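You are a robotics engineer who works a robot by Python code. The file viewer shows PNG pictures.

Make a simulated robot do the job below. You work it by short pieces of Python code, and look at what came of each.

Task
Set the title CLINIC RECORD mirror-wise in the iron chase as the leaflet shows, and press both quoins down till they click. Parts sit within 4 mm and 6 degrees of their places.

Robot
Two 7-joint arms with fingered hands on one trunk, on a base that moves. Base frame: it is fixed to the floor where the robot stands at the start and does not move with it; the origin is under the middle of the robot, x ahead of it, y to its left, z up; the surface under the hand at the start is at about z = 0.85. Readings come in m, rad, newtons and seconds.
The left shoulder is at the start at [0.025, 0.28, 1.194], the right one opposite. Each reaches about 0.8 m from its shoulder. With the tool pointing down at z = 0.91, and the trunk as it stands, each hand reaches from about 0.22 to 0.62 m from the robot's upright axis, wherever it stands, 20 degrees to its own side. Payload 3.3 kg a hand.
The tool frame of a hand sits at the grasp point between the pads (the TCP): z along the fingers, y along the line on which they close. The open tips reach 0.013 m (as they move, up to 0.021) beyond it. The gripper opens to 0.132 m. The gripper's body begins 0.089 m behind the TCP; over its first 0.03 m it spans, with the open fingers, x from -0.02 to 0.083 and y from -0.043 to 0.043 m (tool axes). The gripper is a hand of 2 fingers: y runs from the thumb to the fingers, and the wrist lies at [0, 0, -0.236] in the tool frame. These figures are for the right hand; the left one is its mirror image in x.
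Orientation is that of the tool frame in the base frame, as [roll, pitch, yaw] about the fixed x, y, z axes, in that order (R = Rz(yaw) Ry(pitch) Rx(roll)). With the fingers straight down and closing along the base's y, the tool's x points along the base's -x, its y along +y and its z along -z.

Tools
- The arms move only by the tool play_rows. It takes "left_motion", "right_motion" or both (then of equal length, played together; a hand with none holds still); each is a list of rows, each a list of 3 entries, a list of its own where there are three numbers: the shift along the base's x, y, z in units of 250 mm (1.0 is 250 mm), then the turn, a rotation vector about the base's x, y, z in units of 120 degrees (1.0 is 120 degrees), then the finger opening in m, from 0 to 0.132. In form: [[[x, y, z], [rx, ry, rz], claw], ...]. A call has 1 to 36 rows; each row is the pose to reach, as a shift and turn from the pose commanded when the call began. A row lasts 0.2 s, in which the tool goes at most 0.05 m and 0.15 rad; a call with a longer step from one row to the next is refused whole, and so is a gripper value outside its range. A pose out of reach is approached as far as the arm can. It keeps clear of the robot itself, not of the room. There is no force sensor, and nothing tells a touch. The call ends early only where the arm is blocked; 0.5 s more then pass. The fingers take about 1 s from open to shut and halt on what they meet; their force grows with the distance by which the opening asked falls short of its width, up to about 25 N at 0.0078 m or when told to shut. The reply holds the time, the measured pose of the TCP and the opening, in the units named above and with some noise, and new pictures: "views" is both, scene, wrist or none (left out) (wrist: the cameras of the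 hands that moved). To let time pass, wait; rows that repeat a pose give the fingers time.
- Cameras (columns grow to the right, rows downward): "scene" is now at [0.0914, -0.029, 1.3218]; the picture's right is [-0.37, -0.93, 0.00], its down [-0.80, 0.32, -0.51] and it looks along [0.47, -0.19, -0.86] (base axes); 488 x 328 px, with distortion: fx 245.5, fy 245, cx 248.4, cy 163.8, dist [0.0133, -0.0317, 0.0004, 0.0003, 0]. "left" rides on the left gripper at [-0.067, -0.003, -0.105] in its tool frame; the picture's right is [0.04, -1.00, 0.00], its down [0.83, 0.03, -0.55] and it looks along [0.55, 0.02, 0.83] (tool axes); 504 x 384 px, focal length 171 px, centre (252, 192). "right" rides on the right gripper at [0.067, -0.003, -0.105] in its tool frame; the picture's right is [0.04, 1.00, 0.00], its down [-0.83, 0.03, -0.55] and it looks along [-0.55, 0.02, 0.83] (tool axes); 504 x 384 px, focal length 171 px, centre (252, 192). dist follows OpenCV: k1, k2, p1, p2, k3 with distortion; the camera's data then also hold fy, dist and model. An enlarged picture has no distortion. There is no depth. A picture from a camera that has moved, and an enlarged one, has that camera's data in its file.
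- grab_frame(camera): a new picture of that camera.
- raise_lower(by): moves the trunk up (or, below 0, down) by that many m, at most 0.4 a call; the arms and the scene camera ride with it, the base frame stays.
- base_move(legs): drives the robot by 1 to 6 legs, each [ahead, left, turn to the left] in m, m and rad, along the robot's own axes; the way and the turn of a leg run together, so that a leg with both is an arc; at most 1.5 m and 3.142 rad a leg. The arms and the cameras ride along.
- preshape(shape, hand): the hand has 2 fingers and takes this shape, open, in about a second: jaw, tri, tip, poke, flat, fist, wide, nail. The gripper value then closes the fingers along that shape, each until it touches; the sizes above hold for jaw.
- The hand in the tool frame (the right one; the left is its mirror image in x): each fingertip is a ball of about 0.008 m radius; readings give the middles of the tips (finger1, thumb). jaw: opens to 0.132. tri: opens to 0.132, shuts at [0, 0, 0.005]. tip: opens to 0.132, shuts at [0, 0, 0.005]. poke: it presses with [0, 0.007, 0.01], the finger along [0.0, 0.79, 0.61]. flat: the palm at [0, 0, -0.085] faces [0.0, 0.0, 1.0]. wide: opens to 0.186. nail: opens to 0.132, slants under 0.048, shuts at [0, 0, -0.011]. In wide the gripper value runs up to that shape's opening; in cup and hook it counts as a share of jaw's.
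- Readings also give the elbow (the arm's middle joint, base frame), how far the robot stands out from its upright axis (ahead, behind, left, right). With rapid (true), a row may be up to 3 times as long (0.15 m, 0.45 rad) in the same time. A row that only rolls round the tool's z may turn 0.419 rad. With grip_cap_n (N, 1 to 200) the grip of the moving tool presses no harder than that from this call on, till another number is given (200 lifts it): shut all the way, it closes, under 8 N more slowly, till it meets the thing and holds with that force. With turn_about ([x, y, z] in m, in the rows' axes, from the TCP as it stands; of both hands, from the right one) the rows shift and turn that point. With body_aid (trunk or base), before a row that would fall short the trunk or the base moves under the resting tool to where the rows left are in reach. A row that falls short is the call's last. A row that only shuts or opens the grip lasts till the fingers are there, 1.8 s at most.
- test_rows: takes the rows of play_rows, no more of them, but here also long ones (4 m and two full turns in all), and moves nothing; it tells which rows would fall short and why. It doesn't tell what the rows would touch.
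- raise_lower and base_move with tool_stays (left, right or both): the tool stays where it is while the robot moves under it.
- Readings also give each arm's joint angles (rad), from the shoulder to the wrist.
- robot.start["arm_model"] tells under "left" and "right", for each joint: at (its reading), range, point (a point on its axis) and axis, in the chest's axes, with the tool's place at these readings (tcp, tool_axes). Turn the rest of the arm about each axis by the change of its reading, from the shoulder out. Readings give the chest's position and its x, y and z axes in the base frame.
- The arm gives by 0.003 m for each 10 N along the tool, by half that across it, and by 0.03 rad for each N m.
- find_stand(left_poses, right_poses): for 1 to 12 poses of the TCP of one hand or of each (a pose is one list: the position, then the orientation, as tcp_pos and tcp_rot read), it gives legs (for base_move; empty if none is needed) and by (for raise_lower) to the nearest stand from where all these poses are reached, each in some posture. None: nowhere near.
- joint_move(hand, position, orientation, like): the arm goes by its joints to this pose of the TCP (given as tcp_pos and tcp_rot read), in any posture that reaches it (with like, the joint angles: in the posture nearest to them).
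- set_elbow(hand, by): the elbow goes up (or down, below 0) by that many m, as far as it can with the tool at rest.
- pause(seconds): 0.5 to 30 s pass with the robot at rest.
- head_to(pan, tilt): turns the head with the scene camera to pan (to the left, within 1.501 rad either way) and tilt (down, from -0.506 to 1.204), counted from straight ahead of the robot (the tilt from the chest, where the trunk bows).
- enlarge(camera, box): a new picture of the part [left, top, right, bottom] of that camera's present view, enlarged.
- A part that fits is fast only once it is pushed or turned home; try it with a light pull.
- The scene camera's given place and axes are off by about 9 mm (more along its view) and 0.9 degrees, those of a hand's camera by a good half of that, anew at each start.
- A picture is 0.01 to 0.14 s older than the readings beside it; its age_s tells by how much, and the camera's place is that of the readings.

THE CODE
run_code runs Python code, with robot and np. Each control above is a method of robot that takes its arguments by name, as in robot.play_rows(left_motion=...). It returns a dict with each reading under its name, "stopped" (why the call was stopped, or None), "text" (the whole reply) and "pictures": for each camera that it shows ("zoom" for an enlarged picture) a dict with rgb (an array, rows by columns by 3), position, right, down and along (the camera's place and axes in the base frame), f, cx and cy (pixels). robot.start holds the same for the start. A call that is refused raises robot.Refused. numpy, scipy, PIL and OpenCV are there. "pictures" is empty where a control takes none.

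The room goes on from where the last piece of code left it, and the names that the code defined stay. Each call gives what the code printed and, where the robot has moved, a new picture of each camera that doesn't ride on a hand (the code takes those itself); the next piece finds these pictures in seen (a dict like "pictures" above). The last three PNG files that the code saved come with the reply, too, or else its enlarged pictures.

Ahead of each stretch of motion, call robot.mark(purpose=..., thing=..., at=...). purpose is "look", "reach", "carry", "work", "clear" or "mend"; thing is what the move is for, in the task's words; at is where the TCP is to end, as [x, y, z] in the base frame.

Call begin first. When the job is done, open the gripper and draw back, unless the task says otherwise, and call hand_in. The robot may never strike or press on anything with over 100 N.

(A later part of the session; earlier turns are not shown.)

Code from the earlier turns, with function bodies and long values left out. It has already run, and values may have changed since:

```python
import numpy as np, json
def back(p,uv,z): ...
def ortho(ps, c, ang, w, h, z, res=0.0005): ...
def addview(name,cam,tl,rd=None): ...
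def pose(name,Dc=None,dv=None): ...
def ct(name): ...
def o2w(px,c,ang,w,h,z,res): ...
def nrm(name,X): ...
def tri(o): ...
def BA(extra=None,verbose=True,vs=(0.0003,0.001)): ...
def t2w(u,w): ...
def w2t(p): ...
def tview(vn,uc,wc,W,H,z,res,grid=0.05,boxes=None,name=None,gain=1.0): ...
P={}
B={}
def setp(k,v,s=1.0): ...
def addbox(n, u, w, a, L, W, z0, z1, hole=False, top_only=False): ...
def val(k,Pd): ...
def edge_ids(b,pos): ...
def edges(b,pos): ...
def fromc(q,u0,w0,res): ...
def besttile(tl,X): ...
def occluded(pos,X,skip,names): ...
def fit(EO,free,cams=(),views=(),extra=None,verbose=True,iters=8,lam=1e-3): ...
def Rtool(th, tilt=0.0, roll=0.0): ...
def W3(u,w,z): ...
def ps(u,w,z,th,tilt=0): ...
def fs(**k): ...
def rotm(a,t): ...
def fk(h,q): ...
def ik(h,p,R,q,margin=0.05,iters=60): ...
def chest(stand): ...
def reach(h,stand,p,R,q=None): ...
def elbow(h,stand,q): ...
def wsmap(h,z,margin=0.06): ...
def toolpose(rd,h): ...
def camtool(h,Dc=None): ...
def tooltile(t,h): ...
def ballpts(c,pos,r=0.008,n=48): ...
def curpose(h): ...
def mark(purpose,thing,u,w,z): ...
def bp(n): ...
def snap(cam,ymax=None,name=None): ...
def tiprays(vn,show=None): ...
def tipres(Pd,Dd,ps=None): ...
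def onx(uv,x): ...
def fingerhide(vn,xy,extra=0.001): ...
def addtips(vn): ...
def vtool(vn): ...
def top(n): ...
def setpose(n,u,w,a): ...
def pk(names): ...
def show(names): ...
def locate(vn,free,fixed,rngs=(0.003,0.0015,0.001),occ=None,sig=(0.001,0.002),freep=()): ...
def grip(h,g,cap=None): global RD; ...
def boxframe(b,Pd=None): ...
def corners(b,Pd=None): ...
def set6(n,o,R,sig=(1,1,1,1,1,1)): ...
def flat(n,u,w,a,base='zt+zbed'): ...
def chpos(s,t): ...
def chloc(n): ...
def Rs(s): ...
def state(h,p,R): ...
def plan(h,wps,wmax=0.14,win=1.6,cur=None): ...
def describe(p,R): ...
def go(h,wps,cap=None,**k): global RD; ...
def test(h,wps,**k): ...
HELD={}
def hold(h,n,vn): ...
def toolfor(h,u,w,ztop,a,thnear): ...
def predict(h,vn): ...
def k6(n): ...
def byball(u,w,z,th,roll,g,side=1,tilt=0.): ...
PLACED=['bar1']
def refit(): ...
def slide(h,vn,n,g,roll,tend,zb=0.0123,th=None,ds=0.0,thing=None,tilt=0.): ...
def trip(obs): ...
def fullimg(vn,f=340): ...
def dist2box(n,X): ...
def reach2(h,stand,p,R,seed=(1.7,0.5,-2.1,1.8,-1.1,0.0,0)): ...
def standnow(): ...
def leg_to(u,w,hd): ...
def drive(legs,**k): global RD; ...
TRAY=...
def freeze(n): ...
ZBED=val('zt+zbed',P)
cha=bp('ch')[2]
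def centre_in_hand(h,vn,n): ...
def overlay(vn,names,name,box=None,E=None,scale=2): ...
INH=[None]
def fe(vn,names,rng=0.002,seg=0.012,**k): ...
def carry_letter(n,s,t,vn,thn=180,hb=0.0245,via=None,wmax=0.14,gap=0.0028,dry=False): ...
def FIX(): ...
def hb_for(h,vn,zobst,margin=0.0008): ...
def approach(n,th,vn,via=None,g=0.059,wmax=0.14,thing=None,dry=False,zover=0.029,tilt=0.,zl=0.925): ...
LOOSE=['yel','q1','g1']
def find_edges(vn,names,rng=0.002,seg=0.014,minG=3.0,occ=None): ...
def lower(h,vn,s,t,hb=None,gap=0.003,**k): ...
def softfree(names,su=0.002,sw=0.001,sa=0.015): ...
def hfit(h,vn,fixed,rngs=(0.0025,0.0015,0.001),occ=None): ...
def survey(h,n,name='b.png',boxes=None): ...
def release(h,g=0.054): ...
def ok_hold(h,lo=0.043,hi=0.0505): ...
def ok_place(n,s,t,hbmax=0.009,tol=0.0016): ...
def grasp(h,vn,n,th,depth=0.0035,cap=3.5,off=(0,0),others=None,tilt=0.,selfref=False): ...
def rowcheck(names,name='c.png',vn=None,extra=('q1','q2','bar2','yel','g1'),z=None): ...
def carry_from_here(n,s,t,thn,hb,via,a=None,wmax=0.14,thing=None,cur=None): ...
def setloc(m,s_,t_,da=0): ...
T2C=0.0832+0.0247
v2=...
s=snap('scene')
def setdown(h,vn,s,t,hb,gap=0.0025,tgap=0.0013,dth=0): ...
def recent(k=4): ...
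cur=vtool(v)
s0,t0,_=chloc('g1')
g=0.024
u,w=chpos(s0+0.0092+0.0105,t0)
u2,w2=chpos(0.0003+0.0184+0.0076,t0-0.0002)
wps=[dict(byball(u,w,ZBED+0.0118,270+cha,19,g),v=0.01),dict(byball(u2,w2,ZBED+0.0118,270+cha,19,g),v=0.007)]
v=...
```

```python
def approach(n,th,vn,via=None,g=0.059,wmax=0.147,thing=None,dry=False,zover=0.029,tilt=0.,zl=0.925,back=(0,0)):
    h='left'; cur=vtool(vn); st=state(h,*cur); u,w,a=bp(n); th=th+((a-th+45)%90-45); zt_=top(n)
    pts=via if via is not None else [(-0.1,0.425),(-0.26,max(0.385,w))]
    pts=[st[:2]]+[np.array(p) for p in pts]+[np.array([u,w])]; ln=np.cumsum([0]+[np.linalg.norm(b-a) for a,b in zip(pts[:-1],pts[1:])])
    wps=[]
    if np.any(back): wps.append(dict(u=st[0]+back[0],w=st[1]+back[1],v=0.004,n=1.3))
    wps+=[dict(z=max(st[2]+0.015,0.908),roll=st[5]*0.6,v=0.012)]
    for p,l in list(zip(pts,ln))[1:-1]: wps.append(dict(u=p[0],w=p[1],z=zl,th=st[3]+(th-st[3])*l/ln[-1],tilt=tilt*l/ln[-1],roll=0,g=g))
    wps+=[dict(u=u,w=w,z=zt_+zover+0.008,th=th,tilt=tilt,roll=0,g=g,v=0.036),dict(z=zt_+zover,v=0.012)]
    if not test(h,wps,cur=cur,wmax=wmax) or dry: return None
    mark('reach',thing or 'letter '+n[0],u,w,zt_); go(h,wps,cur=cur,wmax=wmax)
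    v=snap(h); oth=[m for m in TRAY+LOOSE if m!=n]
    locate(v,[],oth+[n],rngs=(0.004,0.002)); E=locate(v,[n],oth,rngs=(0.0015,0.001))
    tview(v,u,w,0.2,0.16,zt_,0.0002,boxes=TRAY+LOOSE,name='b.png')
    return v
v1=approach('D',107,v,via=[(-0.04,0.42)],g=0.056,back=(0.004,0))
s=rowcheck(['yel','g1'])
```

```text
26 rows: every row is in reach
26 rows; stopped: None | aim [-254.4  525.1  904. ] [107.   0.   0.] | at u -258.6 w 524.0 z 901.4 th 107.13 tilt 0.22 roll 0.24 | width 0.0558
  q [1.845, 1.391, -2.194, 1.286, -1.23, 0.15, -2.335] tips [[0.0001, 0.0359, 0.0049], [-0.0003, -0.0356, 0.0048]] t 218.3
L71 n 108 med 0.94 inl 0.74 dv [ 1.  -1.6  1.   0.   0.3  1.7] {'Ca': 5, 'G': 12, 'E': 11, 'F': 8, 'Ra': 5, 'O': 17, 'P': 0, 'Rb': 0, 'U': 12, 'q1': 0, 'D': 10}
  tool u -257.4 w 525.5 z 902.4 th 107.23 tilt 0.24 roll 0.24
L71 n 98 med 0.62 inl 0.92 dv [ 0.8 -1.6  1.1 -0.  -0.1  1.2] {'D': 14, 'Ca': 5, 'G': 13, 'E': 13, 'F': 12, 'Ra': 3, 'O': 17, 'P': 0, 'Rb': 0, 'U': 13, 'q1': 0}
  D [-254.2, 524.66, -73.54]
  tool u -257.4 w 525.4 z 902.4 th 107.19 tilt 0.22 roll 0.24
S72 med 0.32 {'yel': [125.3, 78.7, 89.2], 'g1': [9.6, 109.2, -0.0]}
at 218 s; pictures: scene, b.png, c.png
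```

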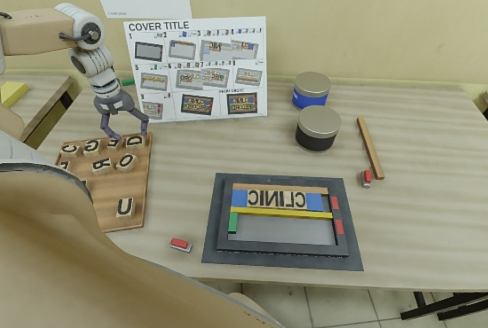

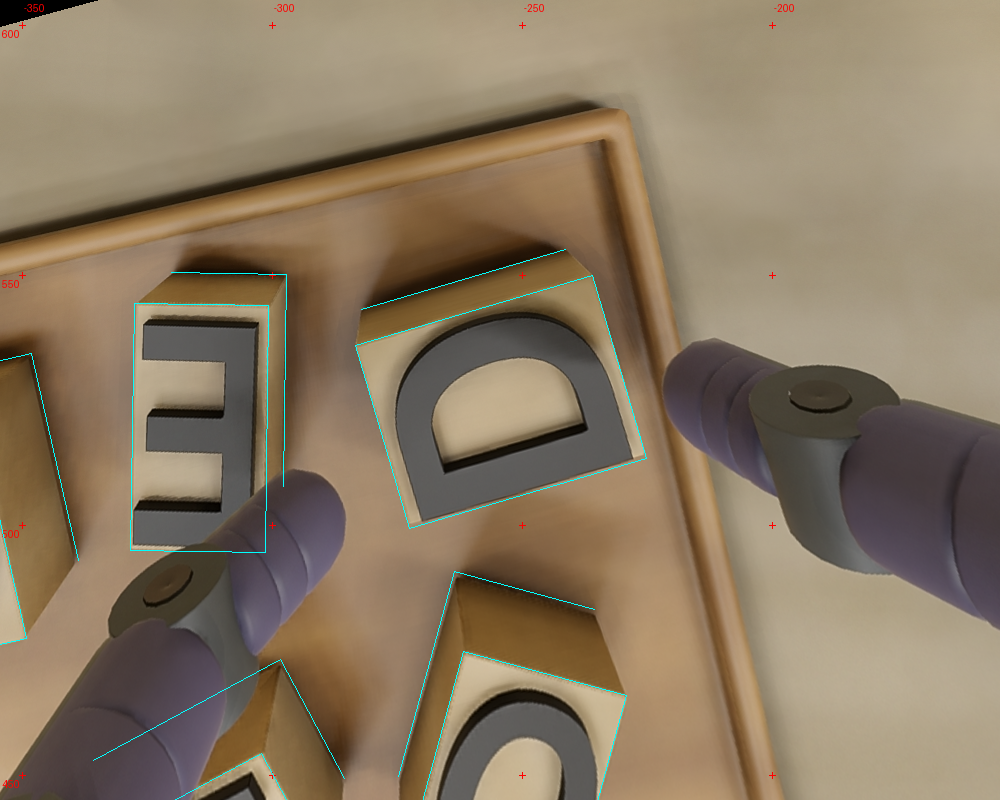

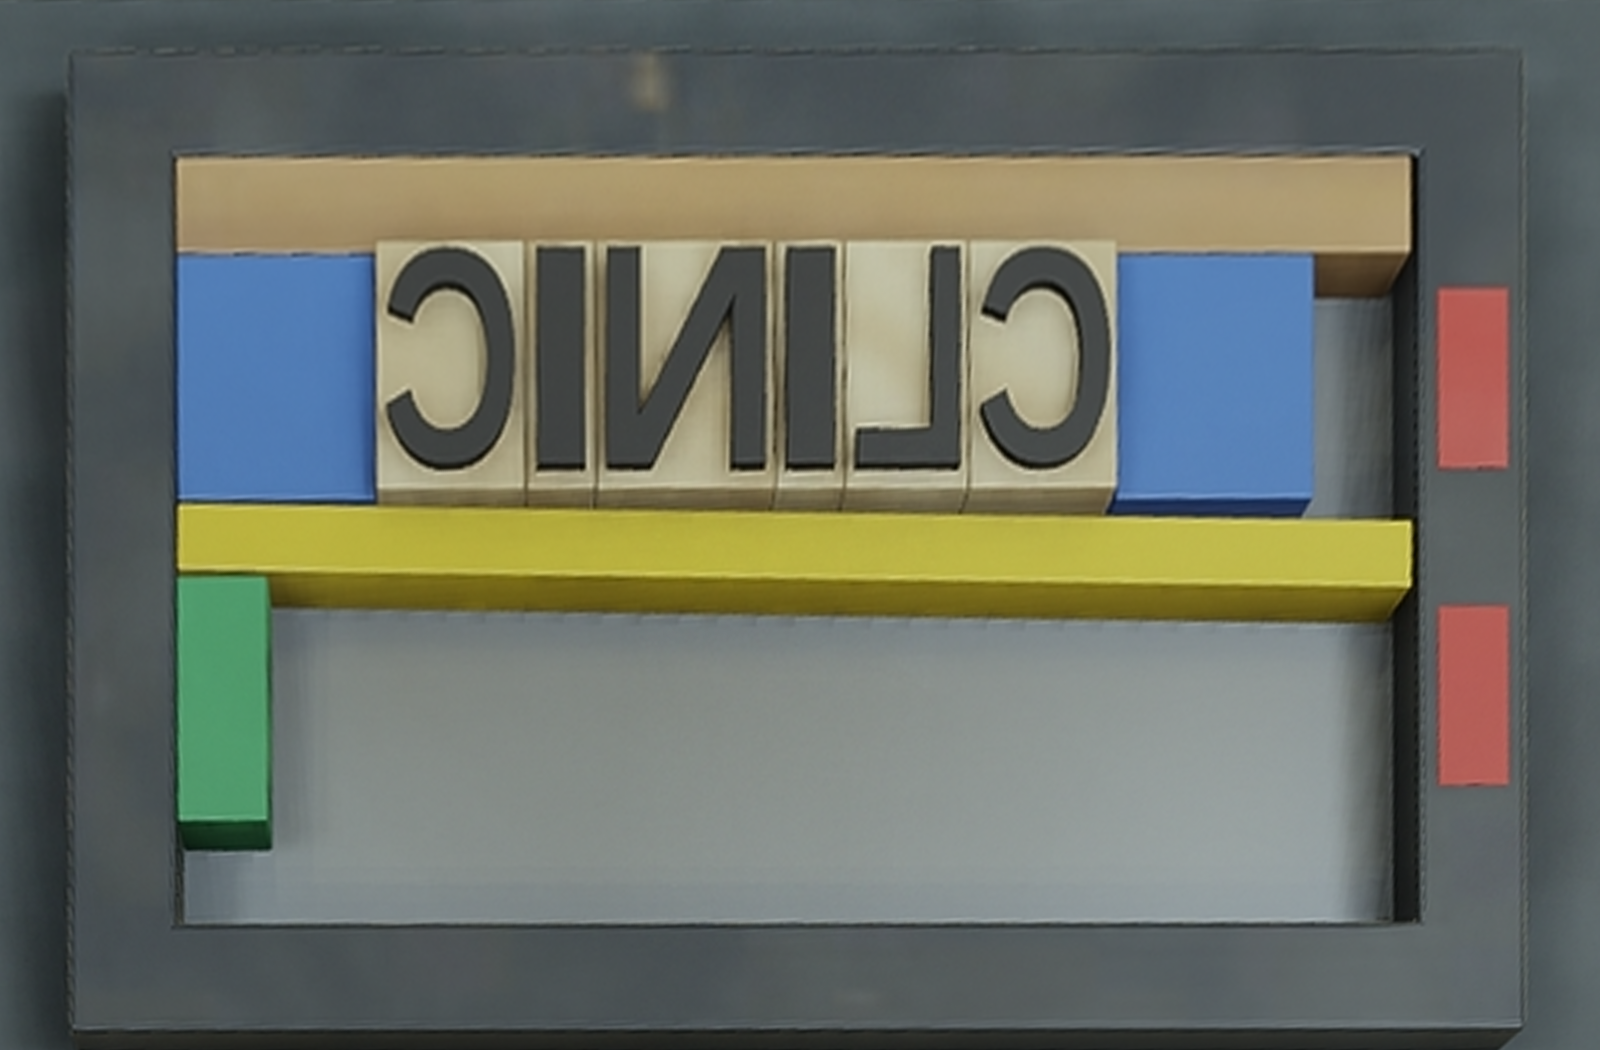

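```python
ROW2={'D':38.2,'Ra':73.2,'O':106.0,'Ca':138.0,'E':166.5,'Rb':195.9,'g2':221.1}; T2=0.1084; OFF2=0.008
v=grasp('left',v1,'D',107,cap=3,depth=0.0035,off=(0.0015,-0.0024),others=TRAY+LOOSE)
locate(v,['E'],[m for m in TRAY if m!='E'],rngs=(0.003,0.0015,0.001))
if ok_hold('left'): v2=carry_letter('D',ROW2['D']/1000,T2+OFF2,v,via=[(-0.04,0.42)],hb=0.029,wmax=0.147)
```

```text
6 rows; stopped: None | aim [-251.5  523.9  876.5] [106.46   0.     0.  ] | at u -250.6 w 522.9 z 877.3 th 106.37 tilt -0.15 roll -0.22 | width 0.0563
  q [1.752, 1.363, -2.206, 1.306, -1.124, 0.148, -2.29] tips [[0.0001, 0.0359, 0.0049], [-0.0003, -0.0356, 0.0048]] t 220.4
grip 0.0 -> 0.0469 [[0.0005, 0.0312, 0.005], [0.0007, -0.0306, 0.0042]] dt 1.1 None | u -250.8 w 523.1 z 877.2 th 106.38 tilt -0.15 roll -0.23
L73 n 67 med 0.74 inl 0.81 dv [ 0.1 -0.6 -0.1 -1.   0.8  0.4] {'Ca': 3, 'G': 11, 'E': 8, 'F': 11, 'Ra': 0, 'O': 18, 'P': 0, 'Rb': 0, 'U': 3, 'q1': 0}
  tool u -250.1 w 523.4 z 877.2 th 106.41 tilt -0.12 roll -0.16
L73 n 70 med 0.6 inl 0.94 dv [ 0.  -0.6 -0.1 -0.8  0.9  0.4] {'D': 8, 'Ca': 3, 'G': 15, 'E': 8, 'F': 11, 'Ra': 0, 'O': 18, 'P': 0, 'Rb': 0, 'U': 3, 'q1': 0}
  D [-250.7, 526.17, -72.5]
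  tool u -250.2 w 523.4 z 877.1 th 106.41 tilt -0.11 roll -0.17
  in hand [-2.85 -0.28  2.11]
L73 n 59 med 0.64 inl 0.98 dv [ 0.1 -0.6 -0.2 -0.5  1.2  0.4] {'E': 8, 'Ca': 3, 'G': 15, 'F': 11, 'Ra': 0, 'O': 18, 'P': 0, 'Rb': 0, 'U': 3}
  E [-314.47, 519.66, -0.69]
  tool u -250.1 w 523.4 z 877.1 th 106.41 tilt -0.09 roll -0.19
17 rows: every row is in reach
17 rows; stopped: None | aim [101.7 271.4 909.5] [ 1.7897e+02 -1.1000e-01 -1.7000e-01] | at u 101.4 w 270.9 z 909.4 th 178.78 tilt 0.02 roll -0.05 | width 0.0455
  q [1.669, 0.422, -1.946, 2.222, -1.248, -0.141, 0.77] tips [[0.0005, 0.0312, 0.005], [-0.0004, -0.0305, 0.005]] t 226.1
L74 n 185 med 0.43 inl 0.91 dv [ 0.1 -1.9  0.5  3.1  2.4 -1.3] own 16
  held D s 42.07 t 116.66 a -0.44 bottom over bed 29.15 tx -0.33 ty -1.89 | tool u 102.9 w 271.4 z 909.8 th 178.71 tilt -0.08 roll -0.25
  row {'yel': [125.2, 78.5, 89.0], 'g1': [9.3, 109.3, -0.6]}
  in hand [-2.9  -0.08  2.31]
at 226 s; pictures: scene, a.png, b.png
```

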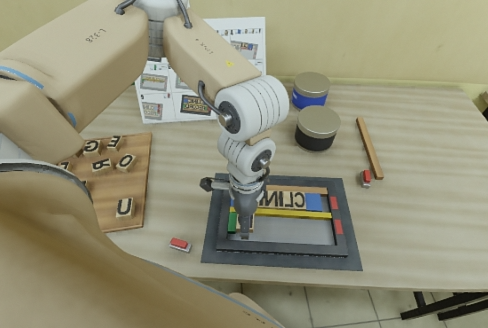

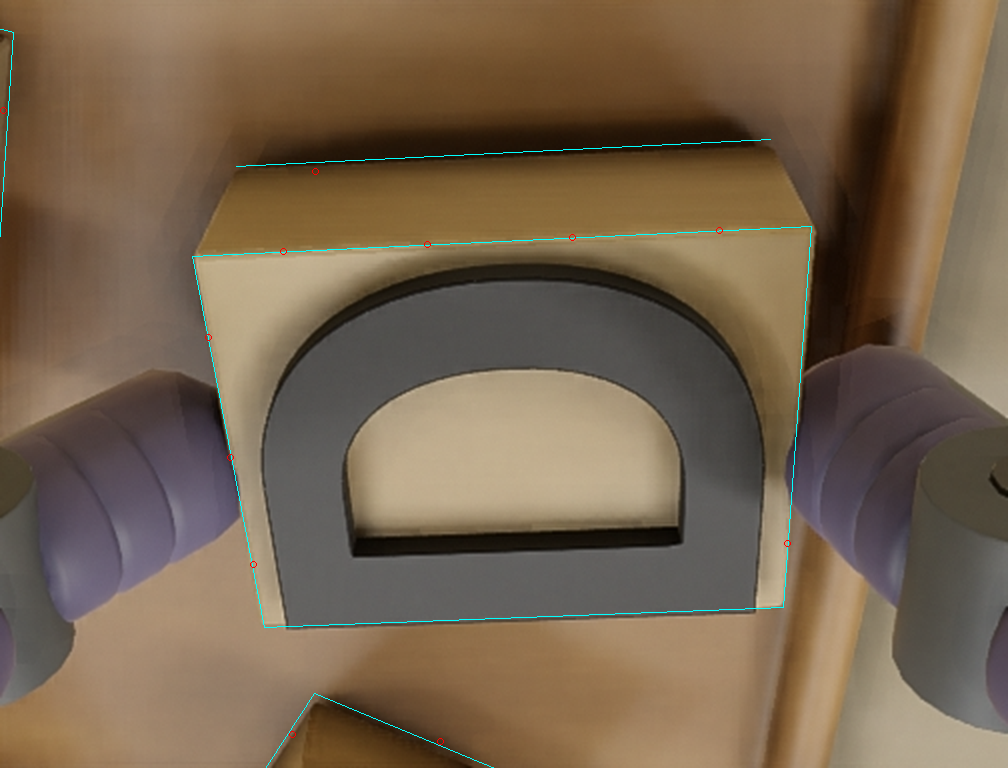

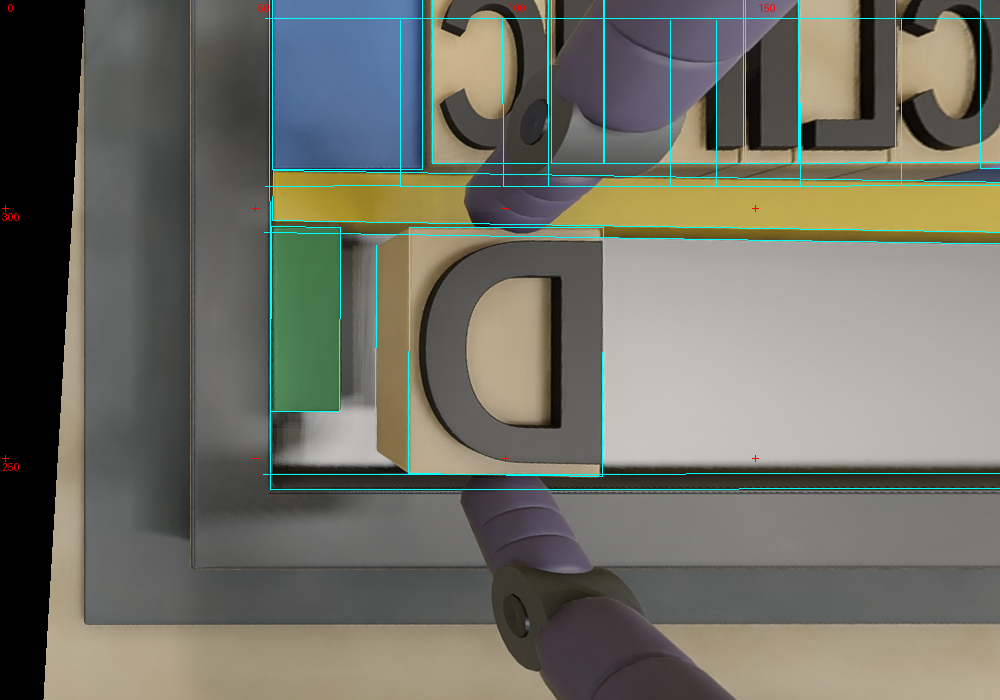

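```python
def recent(k=4): return [m for m in PLACED[-k:] if m not in ('bar1','bl2','Cb','L','Ia')]+(['yel'] if 'yel' not in PLACED[-k:] else [])
def nudge(vn,n,tend,g=0.054,thing=None):
    h='left'; cur=vtool(vn); s0,t0,_=chloc(n); th=180+cha; tf=t0+0.0247
    pts=[(tf+0.0103,0.0243,7),(max(tf+0.0055,tend+0.0247+0.009),0.0223,9),(tend+0.0247+0.0078,0.019,11)]
    wps=[dict(byball(*chpos(s0,t),ZBED+z,th,ro,g),v=0.0035,n=1.0) for t,z,ro in pts]
    if not test(h,wps,cur=cur): return None
    mark('work',thing or 'letter '+n[0],wps[-1]['u'],wps[-1]['w'],wps[-1]['z']); go(h,wps,cur=cur)
    setloc(n,s0*1e3,tend*1e3); return survey(h,n,name='c.png')
def set2(n,v2):
    v=lower('left',v2,ROW2[n]/1000,T2+OFF2,hb=hb_for('left',v2,ZBED+P['hF'],0.0007),tgap=0.0)
    if not ok_place(n,ROW2[n]/1000,T2+OFF2,tol=0.002): print('NOT OK'); return v
    v=release('left'); s_,t_,a_=chloc(n)
    if abs(s_*1e3-ROW2[n])>4 or abs(t_-T2-OFF2)>0.003 or abs(a_)>4: print('odd landing'); return v
    return nudge(v,n,T2)
v=set2('D',v2)
```

```text
hb 6.0
7 rows; stopped: None | aim [ 99.  271.6 886.7] [ 1.7915e+02 -8.0000e-02 -2.5000e-01] | at u 98.5 w 269.8 z 886.0 th 179.16 tilt 0.01 roll 0.03 | width 0.0457
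  q [1.607, 0.424, -1.977, 2.183, -1.227, -0.208, 0.735] tips [[0.0005, 0.0312, 0.005], [-0.0004, -0.0305, 0.005]] t 227.7
L75 n 176 med 0.49 inl 0.91 dv [ 1.5 -2.6  1.9  3.1  2.6 -0.2] own 15
  held D s 39.12 t 116.19 a -0.23 bottom over bed 7.17 tx -0.55 ty -1.76 | tool u 100.1 w 271.9 z 887.8 th 179.15 tilt -0.09 roll -0.19
  row {'yel': [125.2, 78.4, 89.0], 'g1': [9.3, 109.2, -0.1]}
  in hand [-3.09 -0.04  2.28]
grip 0.054 -> 0.0527 [[0.0003, 0.0357, 0.0044], [-0.0006, -0.0349, 0.0048]] dt 1.0 None | u 97.8 w 269.9 z 885.6 th 179.20 tilt -0.06 roll 0.02
L76 med 0.42 inl 0.93 tool u 99.4 w 271.9 z 887.5 th 179.20 tilt -0.16 roll -0.20
  row {'yel': [125.1, 78.3, 89.0], 'g1': [9.2, 109.2, -0.1], 'D': [39.8, 117.0, -0.9]}
6 rows: every row is in reach
6 rows; stopped: None | aim [ 97.7 280.8 888.4] [180.06   0.    11.  ] | at u 95.5 w 280.3 z 887.2 th 180.14 tilt -0.15 roll 11.12 | width 0.0541
  q [1.709, 0.204, -2.149, 2.267, -1.229, -0.346, 1.045] tips [[0.0003, 0.0357, 0.0044], [0.0001, -0.0362, 0.0051]] t 230.4
L77 med 0.58 inl 0.9 tool u 97.5 w 280.4 z 888.0 th 180.18 tilt -0.15 roll 10.86
  row {'yel': [125.1, 78.0, 89.0], 'g1': [9.1, 109.2, 0.0], 'D': [41.6, 108.9, -0.8]}
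at 230 s; pictures: scene, a.png, b.png, c.png
```

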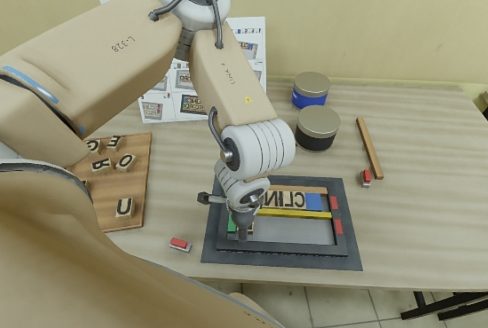

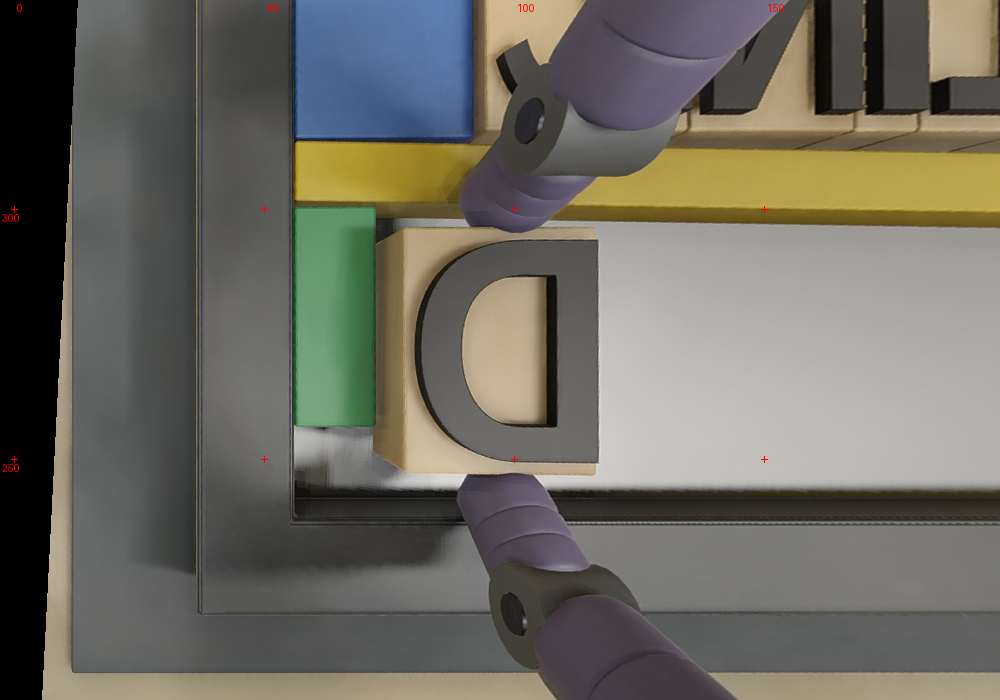

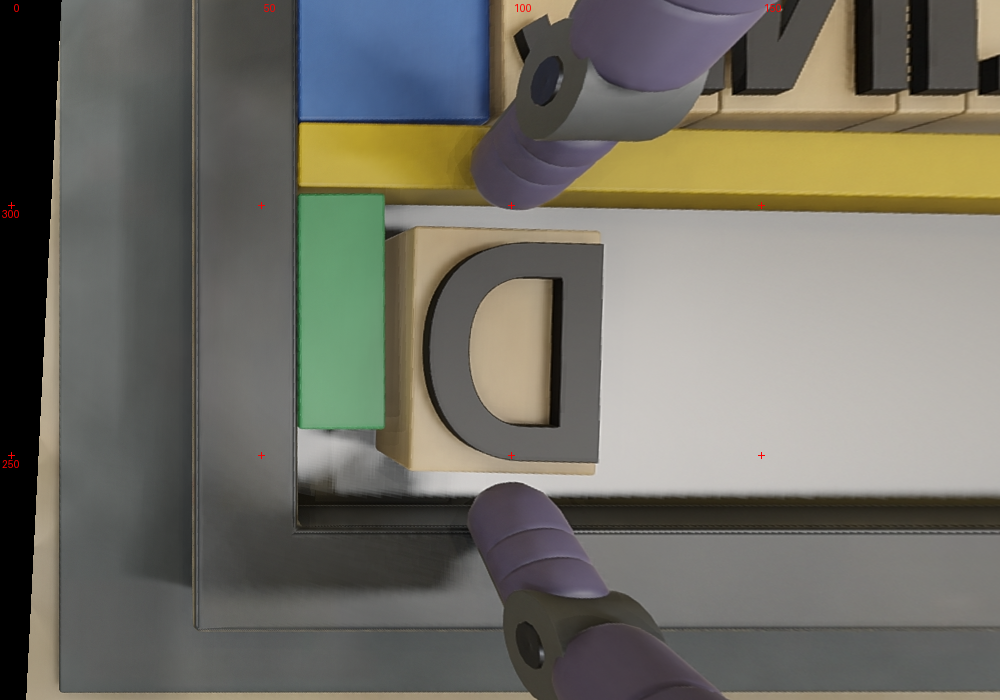

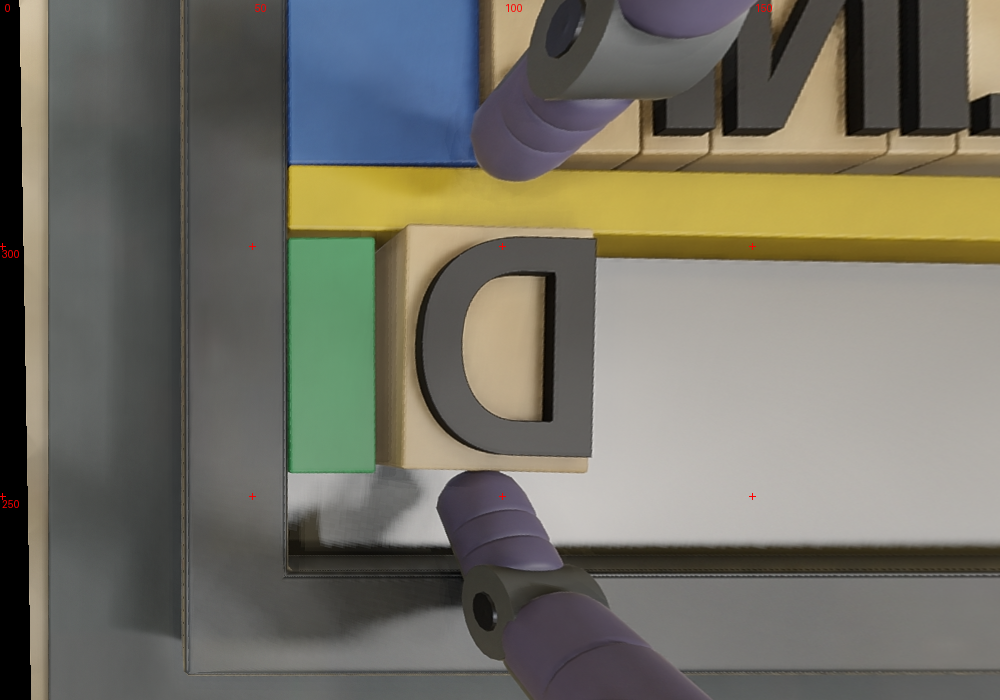

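```python
ROW2={'D':38.2,'Rb':73.2,'O':106.0,'Ca':138.0,'E':166.5,'Ra':195.9,'g2':221.1}
v1=approach('Rb',308.6,v,via=[(-0.04,0.40),(-0.2,0.415),(-0.31,0.35)],g=0.059,back=(0,-0.003),zl=0.92)
```

```text
21 rows: every row is in reach
21 rows; stopped: None | aim [-349.2  265.9  904. ] [308.55   0.     0.  ] | at u -351.4 w 265.6 z 904.2 th 308.46 tilt 0.27 roll 0.42 | width 0.0591
  q [1.356, 2.33, -1.85, 2.175, -1.117, -0.124, 1.07] tips [[-0.0002, 0.0367, 0.0049], [0.0006, -0.0379, 0.004]] t 235.4
L78 n 66 med 0.63 inl 0.83 dv [ 0.3 -1.4 -0.6  1.4  0.8  1.6] {'Ca': 8, 'G': 0, 'E': 0, 'F': 10, 'Ra': 0, 'O': 8, 'P': 5, 'U': 11, 'q1': 0, 'Rb': 13}
  tool u -350.4 w 266.3 z 903.5 th 308.55 tilt 0.25 roll 0.51
L78 n 66 med 0.52 inl 0.97 dv [ 0.5 -1.2 -0.5  1.3  1.4  0.6] {'Rb': 13, 'Ca': 9, 'G': 0, 'E': 0, 'F': 11, 'Ra': 0, 'O': 10, 'P': 6, 'U': 15, 'q1': 0}
  Rb [-349.42, 266.06, -51.79]
  tool u -350.6 w 266.4 z 903.7 th 308.49 tilt 0.21 roll 0.51
at 235 s; pictures: scene, b.png
```

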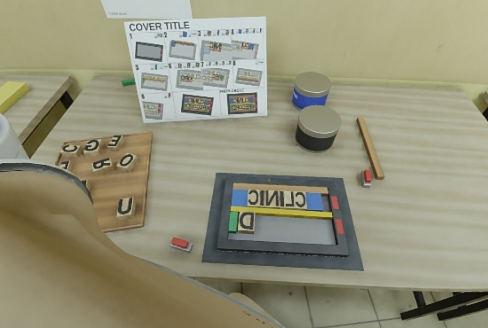

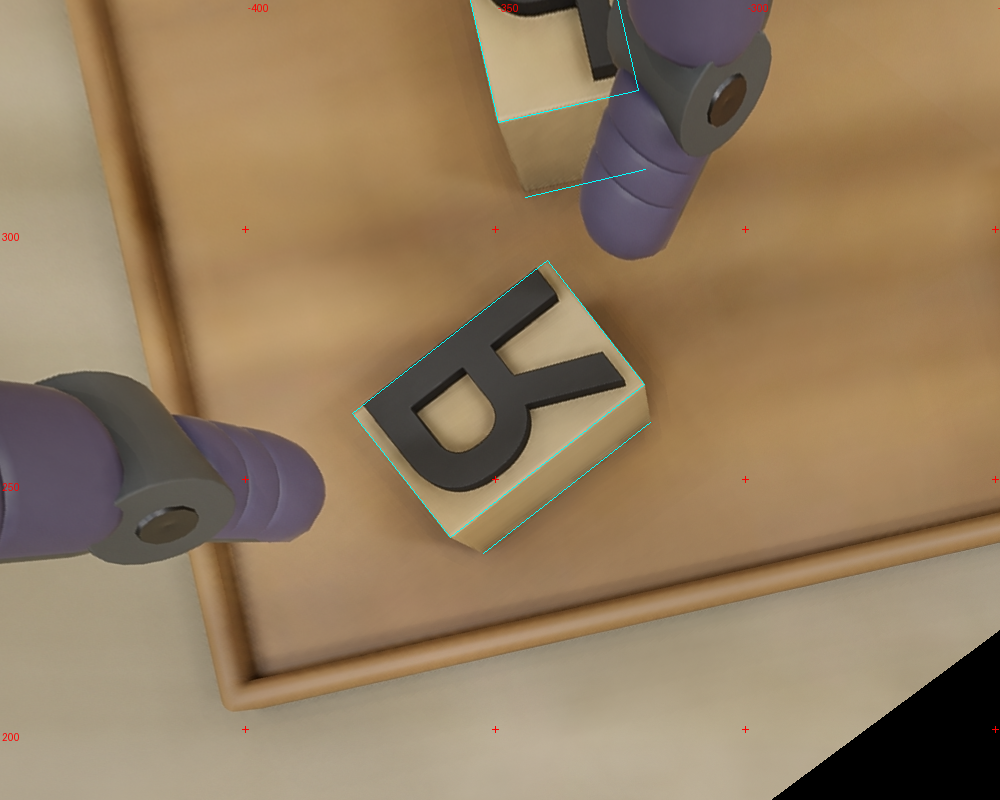

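```python
def gapfor(n):
    m=PLACED[-1]; s_,t_,a_=chloc(m); right=s_+P[B[m]['W']]/2+abs(np.radians(a_))*0.025
    return max(0.003,right+0.0025-(ROW2[n]/1000-P[B[n]['W']]/2))
def set2(n,v2):
    v=lower('left',v2,ROW2[n]/1000,T2+OFF2,hb=hb_for('left',v2,ZBED+P['hF'],0.0007),tgap=0.0,gap=gapfor(n))
    if not ok_place(n,ROW2[n]/1000,T2+OFF2,tol=0.0022): print('NOT OK'); return v
    pack_left(n); v=release('left'); s_,t_,a_=chloc(n)
    if abs(s_*1e3-ROW2[n])>4 or abs(t_-T2-OFF2)>0.003 or abs(a_)>4: print('odd landing'); return v
    return nudge(v,n,T2)
def pack_left(n):
    # model only: neighbours cannot overlap the piece just set
    edge=chloc(n)[0]-P[B[n]['W']]/2
    for m in [k for k in PLACED[PLACED.index('g1'):] if k!=n][::-1]:
        s_,t_,a_=chloc(m); hw=P[B[m]['W']]/2
        if s_+hw>edge+0.0003: setloc(m,(edge-hw)*1e3,t_*1e3); s_=edge-hw
        edge=s_-hw
v=grasp('left',v1,'Rb',308.6,cap=3,depth=0.0038,others=TRAY+LOOSE)
if ok_hold('left'): v2=carry_letter('Rb',ROW2['Rb']/1000,T2+OFF2,v,via=[(-0.31,0.35),(-0.2,0.415),(-0.04,0.40)],hb=0.029,wmax=0.147,gap=gapfor('Rb'))
```

```text
6 rows; stopped: None | aim [-349.4  266.1  876.2] [308.21   0.     0.  ] | at u -349.5 w 265.4 z 876.6 th 308.54 tilt -0.07 roll 0.12 | width 0.0591
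  q [1.403, 2.292, -1.984, 2.119, -1.037, -0.171, 1.028] tips [[-0.0002, 0.0367, 0.0049], [0.0006, -0.0379, 0.004]] t 236.9
grip 0.0 -> 0.0451 [[0.0004, 0.03, 0.0048], [0.0002, -0.0312, 0.0048]] dt 1.3 None | u -349.4 w 265.5 z 876.6 th 308.55 tilt -0.05 roll 0.10
L79 n 40 med 0.45 inl 0.98 dv [ 0.2 -0.8 -0.4 -0.8  0.4 -0.1] {'Ca': 1, 'G': 0, 'E': 0, 'F': 10, 'Ra': 0, 'O': 12, 'P': 6, 'U': 10, 'q1': 0}
  tool u -348.7 w 266.0 z 876.2 th 308.54 tilt -0.08 roll 0.06
L79 n 54 med 0.46 inl 1.0 dv [ 0.2 -0.7 -0.3 -0.8  0.7 -0.2] {'Rb': 14, 'Ca': 1, 'G': 0, 'E': 0, 'F': 10, 'Ra': 0, 'O': 13, 'P': 6, 'U': 10, 'q1': 0}
  Rb [-348.96, 266.3, -51.64]
  tool u -348.7 w 266.0 z 876.3 th 308.53 tilt -0.10 roll 0.07
  in hand [0.4  0.03 1.23]
21 rows: every row is in reach
21 rows; stopped: None | aim [136.8 271.8 908.6] [ 1.8024e+02 -1.0000e-01  7.0000e-02] | at u 136.6 w 270.3 z 909.4 th 180.17 tilt 0.12 roll -0.37 | width 0.0448
  q [1.698, 0.321, -1.97, 2.093, -1.194, -0.08, 0.766] tips [[0.0004, 0.03, 0.0048], [0.0002, -0.0312, 0.0048]] t 243.4
L80 n 202 med 0.51 inl 0.93 dv [ 0.6 -2.  -0.5  2.8  0.9 -1. ] own 17
  held Rb s 81.22 t 116.93 a 0.10 bottom over bed 29.13 tx 0.70 ty 0.42 | tool u 138.0 w 271.4 z 908.7 th 180.12 tilt -0.01 roll -0.48
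  row {'yel': [125.3, 78.3, 89.0], 'g1': [9.4, 109.4, 0.0], 'D': [42.2, 108.5, -0.9]}
  in hand [1.15 0.13 1.22]
at 243 s; pictures: scene, a.png, b.png
```

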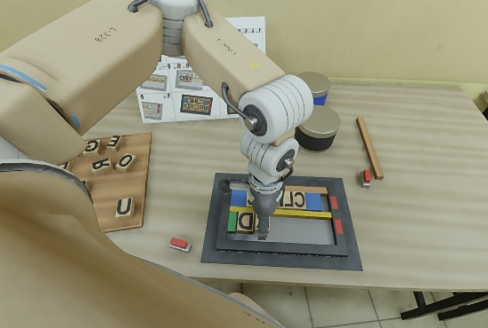

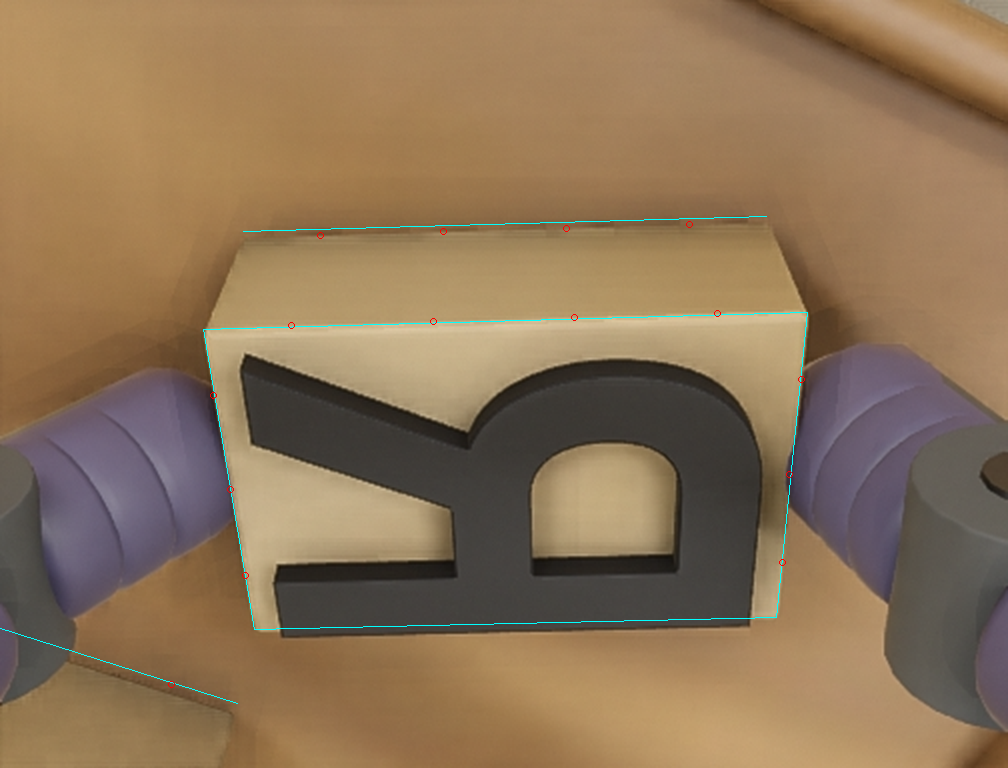

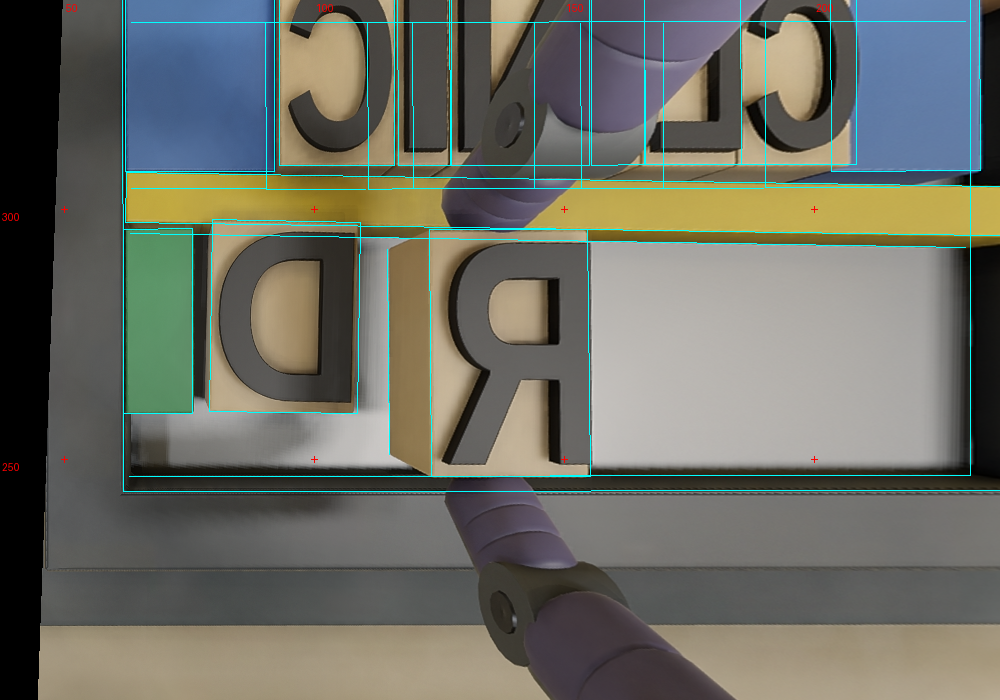

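```python
v=set2('Rb',v2)
print(v)
```

```text
hb 7.2
8 rows; stopped: None | aim [129.9 271.9 886.9] [ 1.8002e+02 -1.0000e-02 -4.8000e-01] | at u 128.4 w 270.2 z 887.7 th 180.07 tilt 0.18 roll -0.14 | width 0.0448
  q [1.644, 0.333, -2.004, 2.084, -1.173, -0.15, 0.737] tips [[0.0004, 0.03, 0.0048], [0.0002, -0.0312, 0.0048]] t 245.5
L81 n 184 med 0.55 inl 0.88 dv [ 1.7 -2.5  0.1  1.6  1.9 -1.4] own 13
  held Rb s 73.08 t 116.00 a -0.02 bottom over bed 8.30 tx 0.58 ty 0.45 | tool u 129.9 w 272.4 z 887.8 th 179.99 tilt 0.14 roll -0.28
  row {'yel': [125.2, 78.2, 89.0], 'g1': [9.4, 109.3, -0.3], 'D': [39.4, 108.5, -0.8]}
  in hand [1.05 0.21 1.1 ]
grip 0.054 -> 0.0521 [[0.0003, 0.035, 0.0057], [-0.0001, -0.0344, 0.0046]] dt 0.9 None | u 129.2 w 270.6 z 888.2 th 179.98 tilt 0.15 roll -0.09
L82 med 0.57 inl 0.91 tool u 129.4 w 271.5 z 887.4 th 180.00 tilt 0.04 roll -0.33
  row {'yel': [125.2, 78.1, 89.0], 'g1': [9.5, 109.2, -0.7], 'D': [38.0, 108.5, -0.2], 'Rb': [72.6, 117.3, -0.1]}
6 rows: every row is in reach
6 rows; stopped: None | aim [130.4 280.9 888.4] [180.06   0.    11.  ] | at u 129.5 w 280.7 z 886.4 th 180.11 tilt -0.22 roll 11.12 | width 0.0543
  q [1.695, 0.145, -2.098, 2.136, -1.241, -0.276, 0.988] tips [[0.0001, 0.0366, 0.0055], [0.0, -0.0353, 0.0051]] t 247.9
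L83 med 0.61 inl 0.91 tool u 130.9 w 281.2 z 887.7 th 180.12 tilt -0.42 roll 10.85
  row {'yel': [125.3, 77.2, 89.4], 'g1': [9.6, 109.2, -1.0], 'D': [38.0, 108.8, -0.4], 'Rb': [72.9, 108.8, -0.2]}
L83
at 248 s; pictures: scene, a.png, b.png, c.png
```

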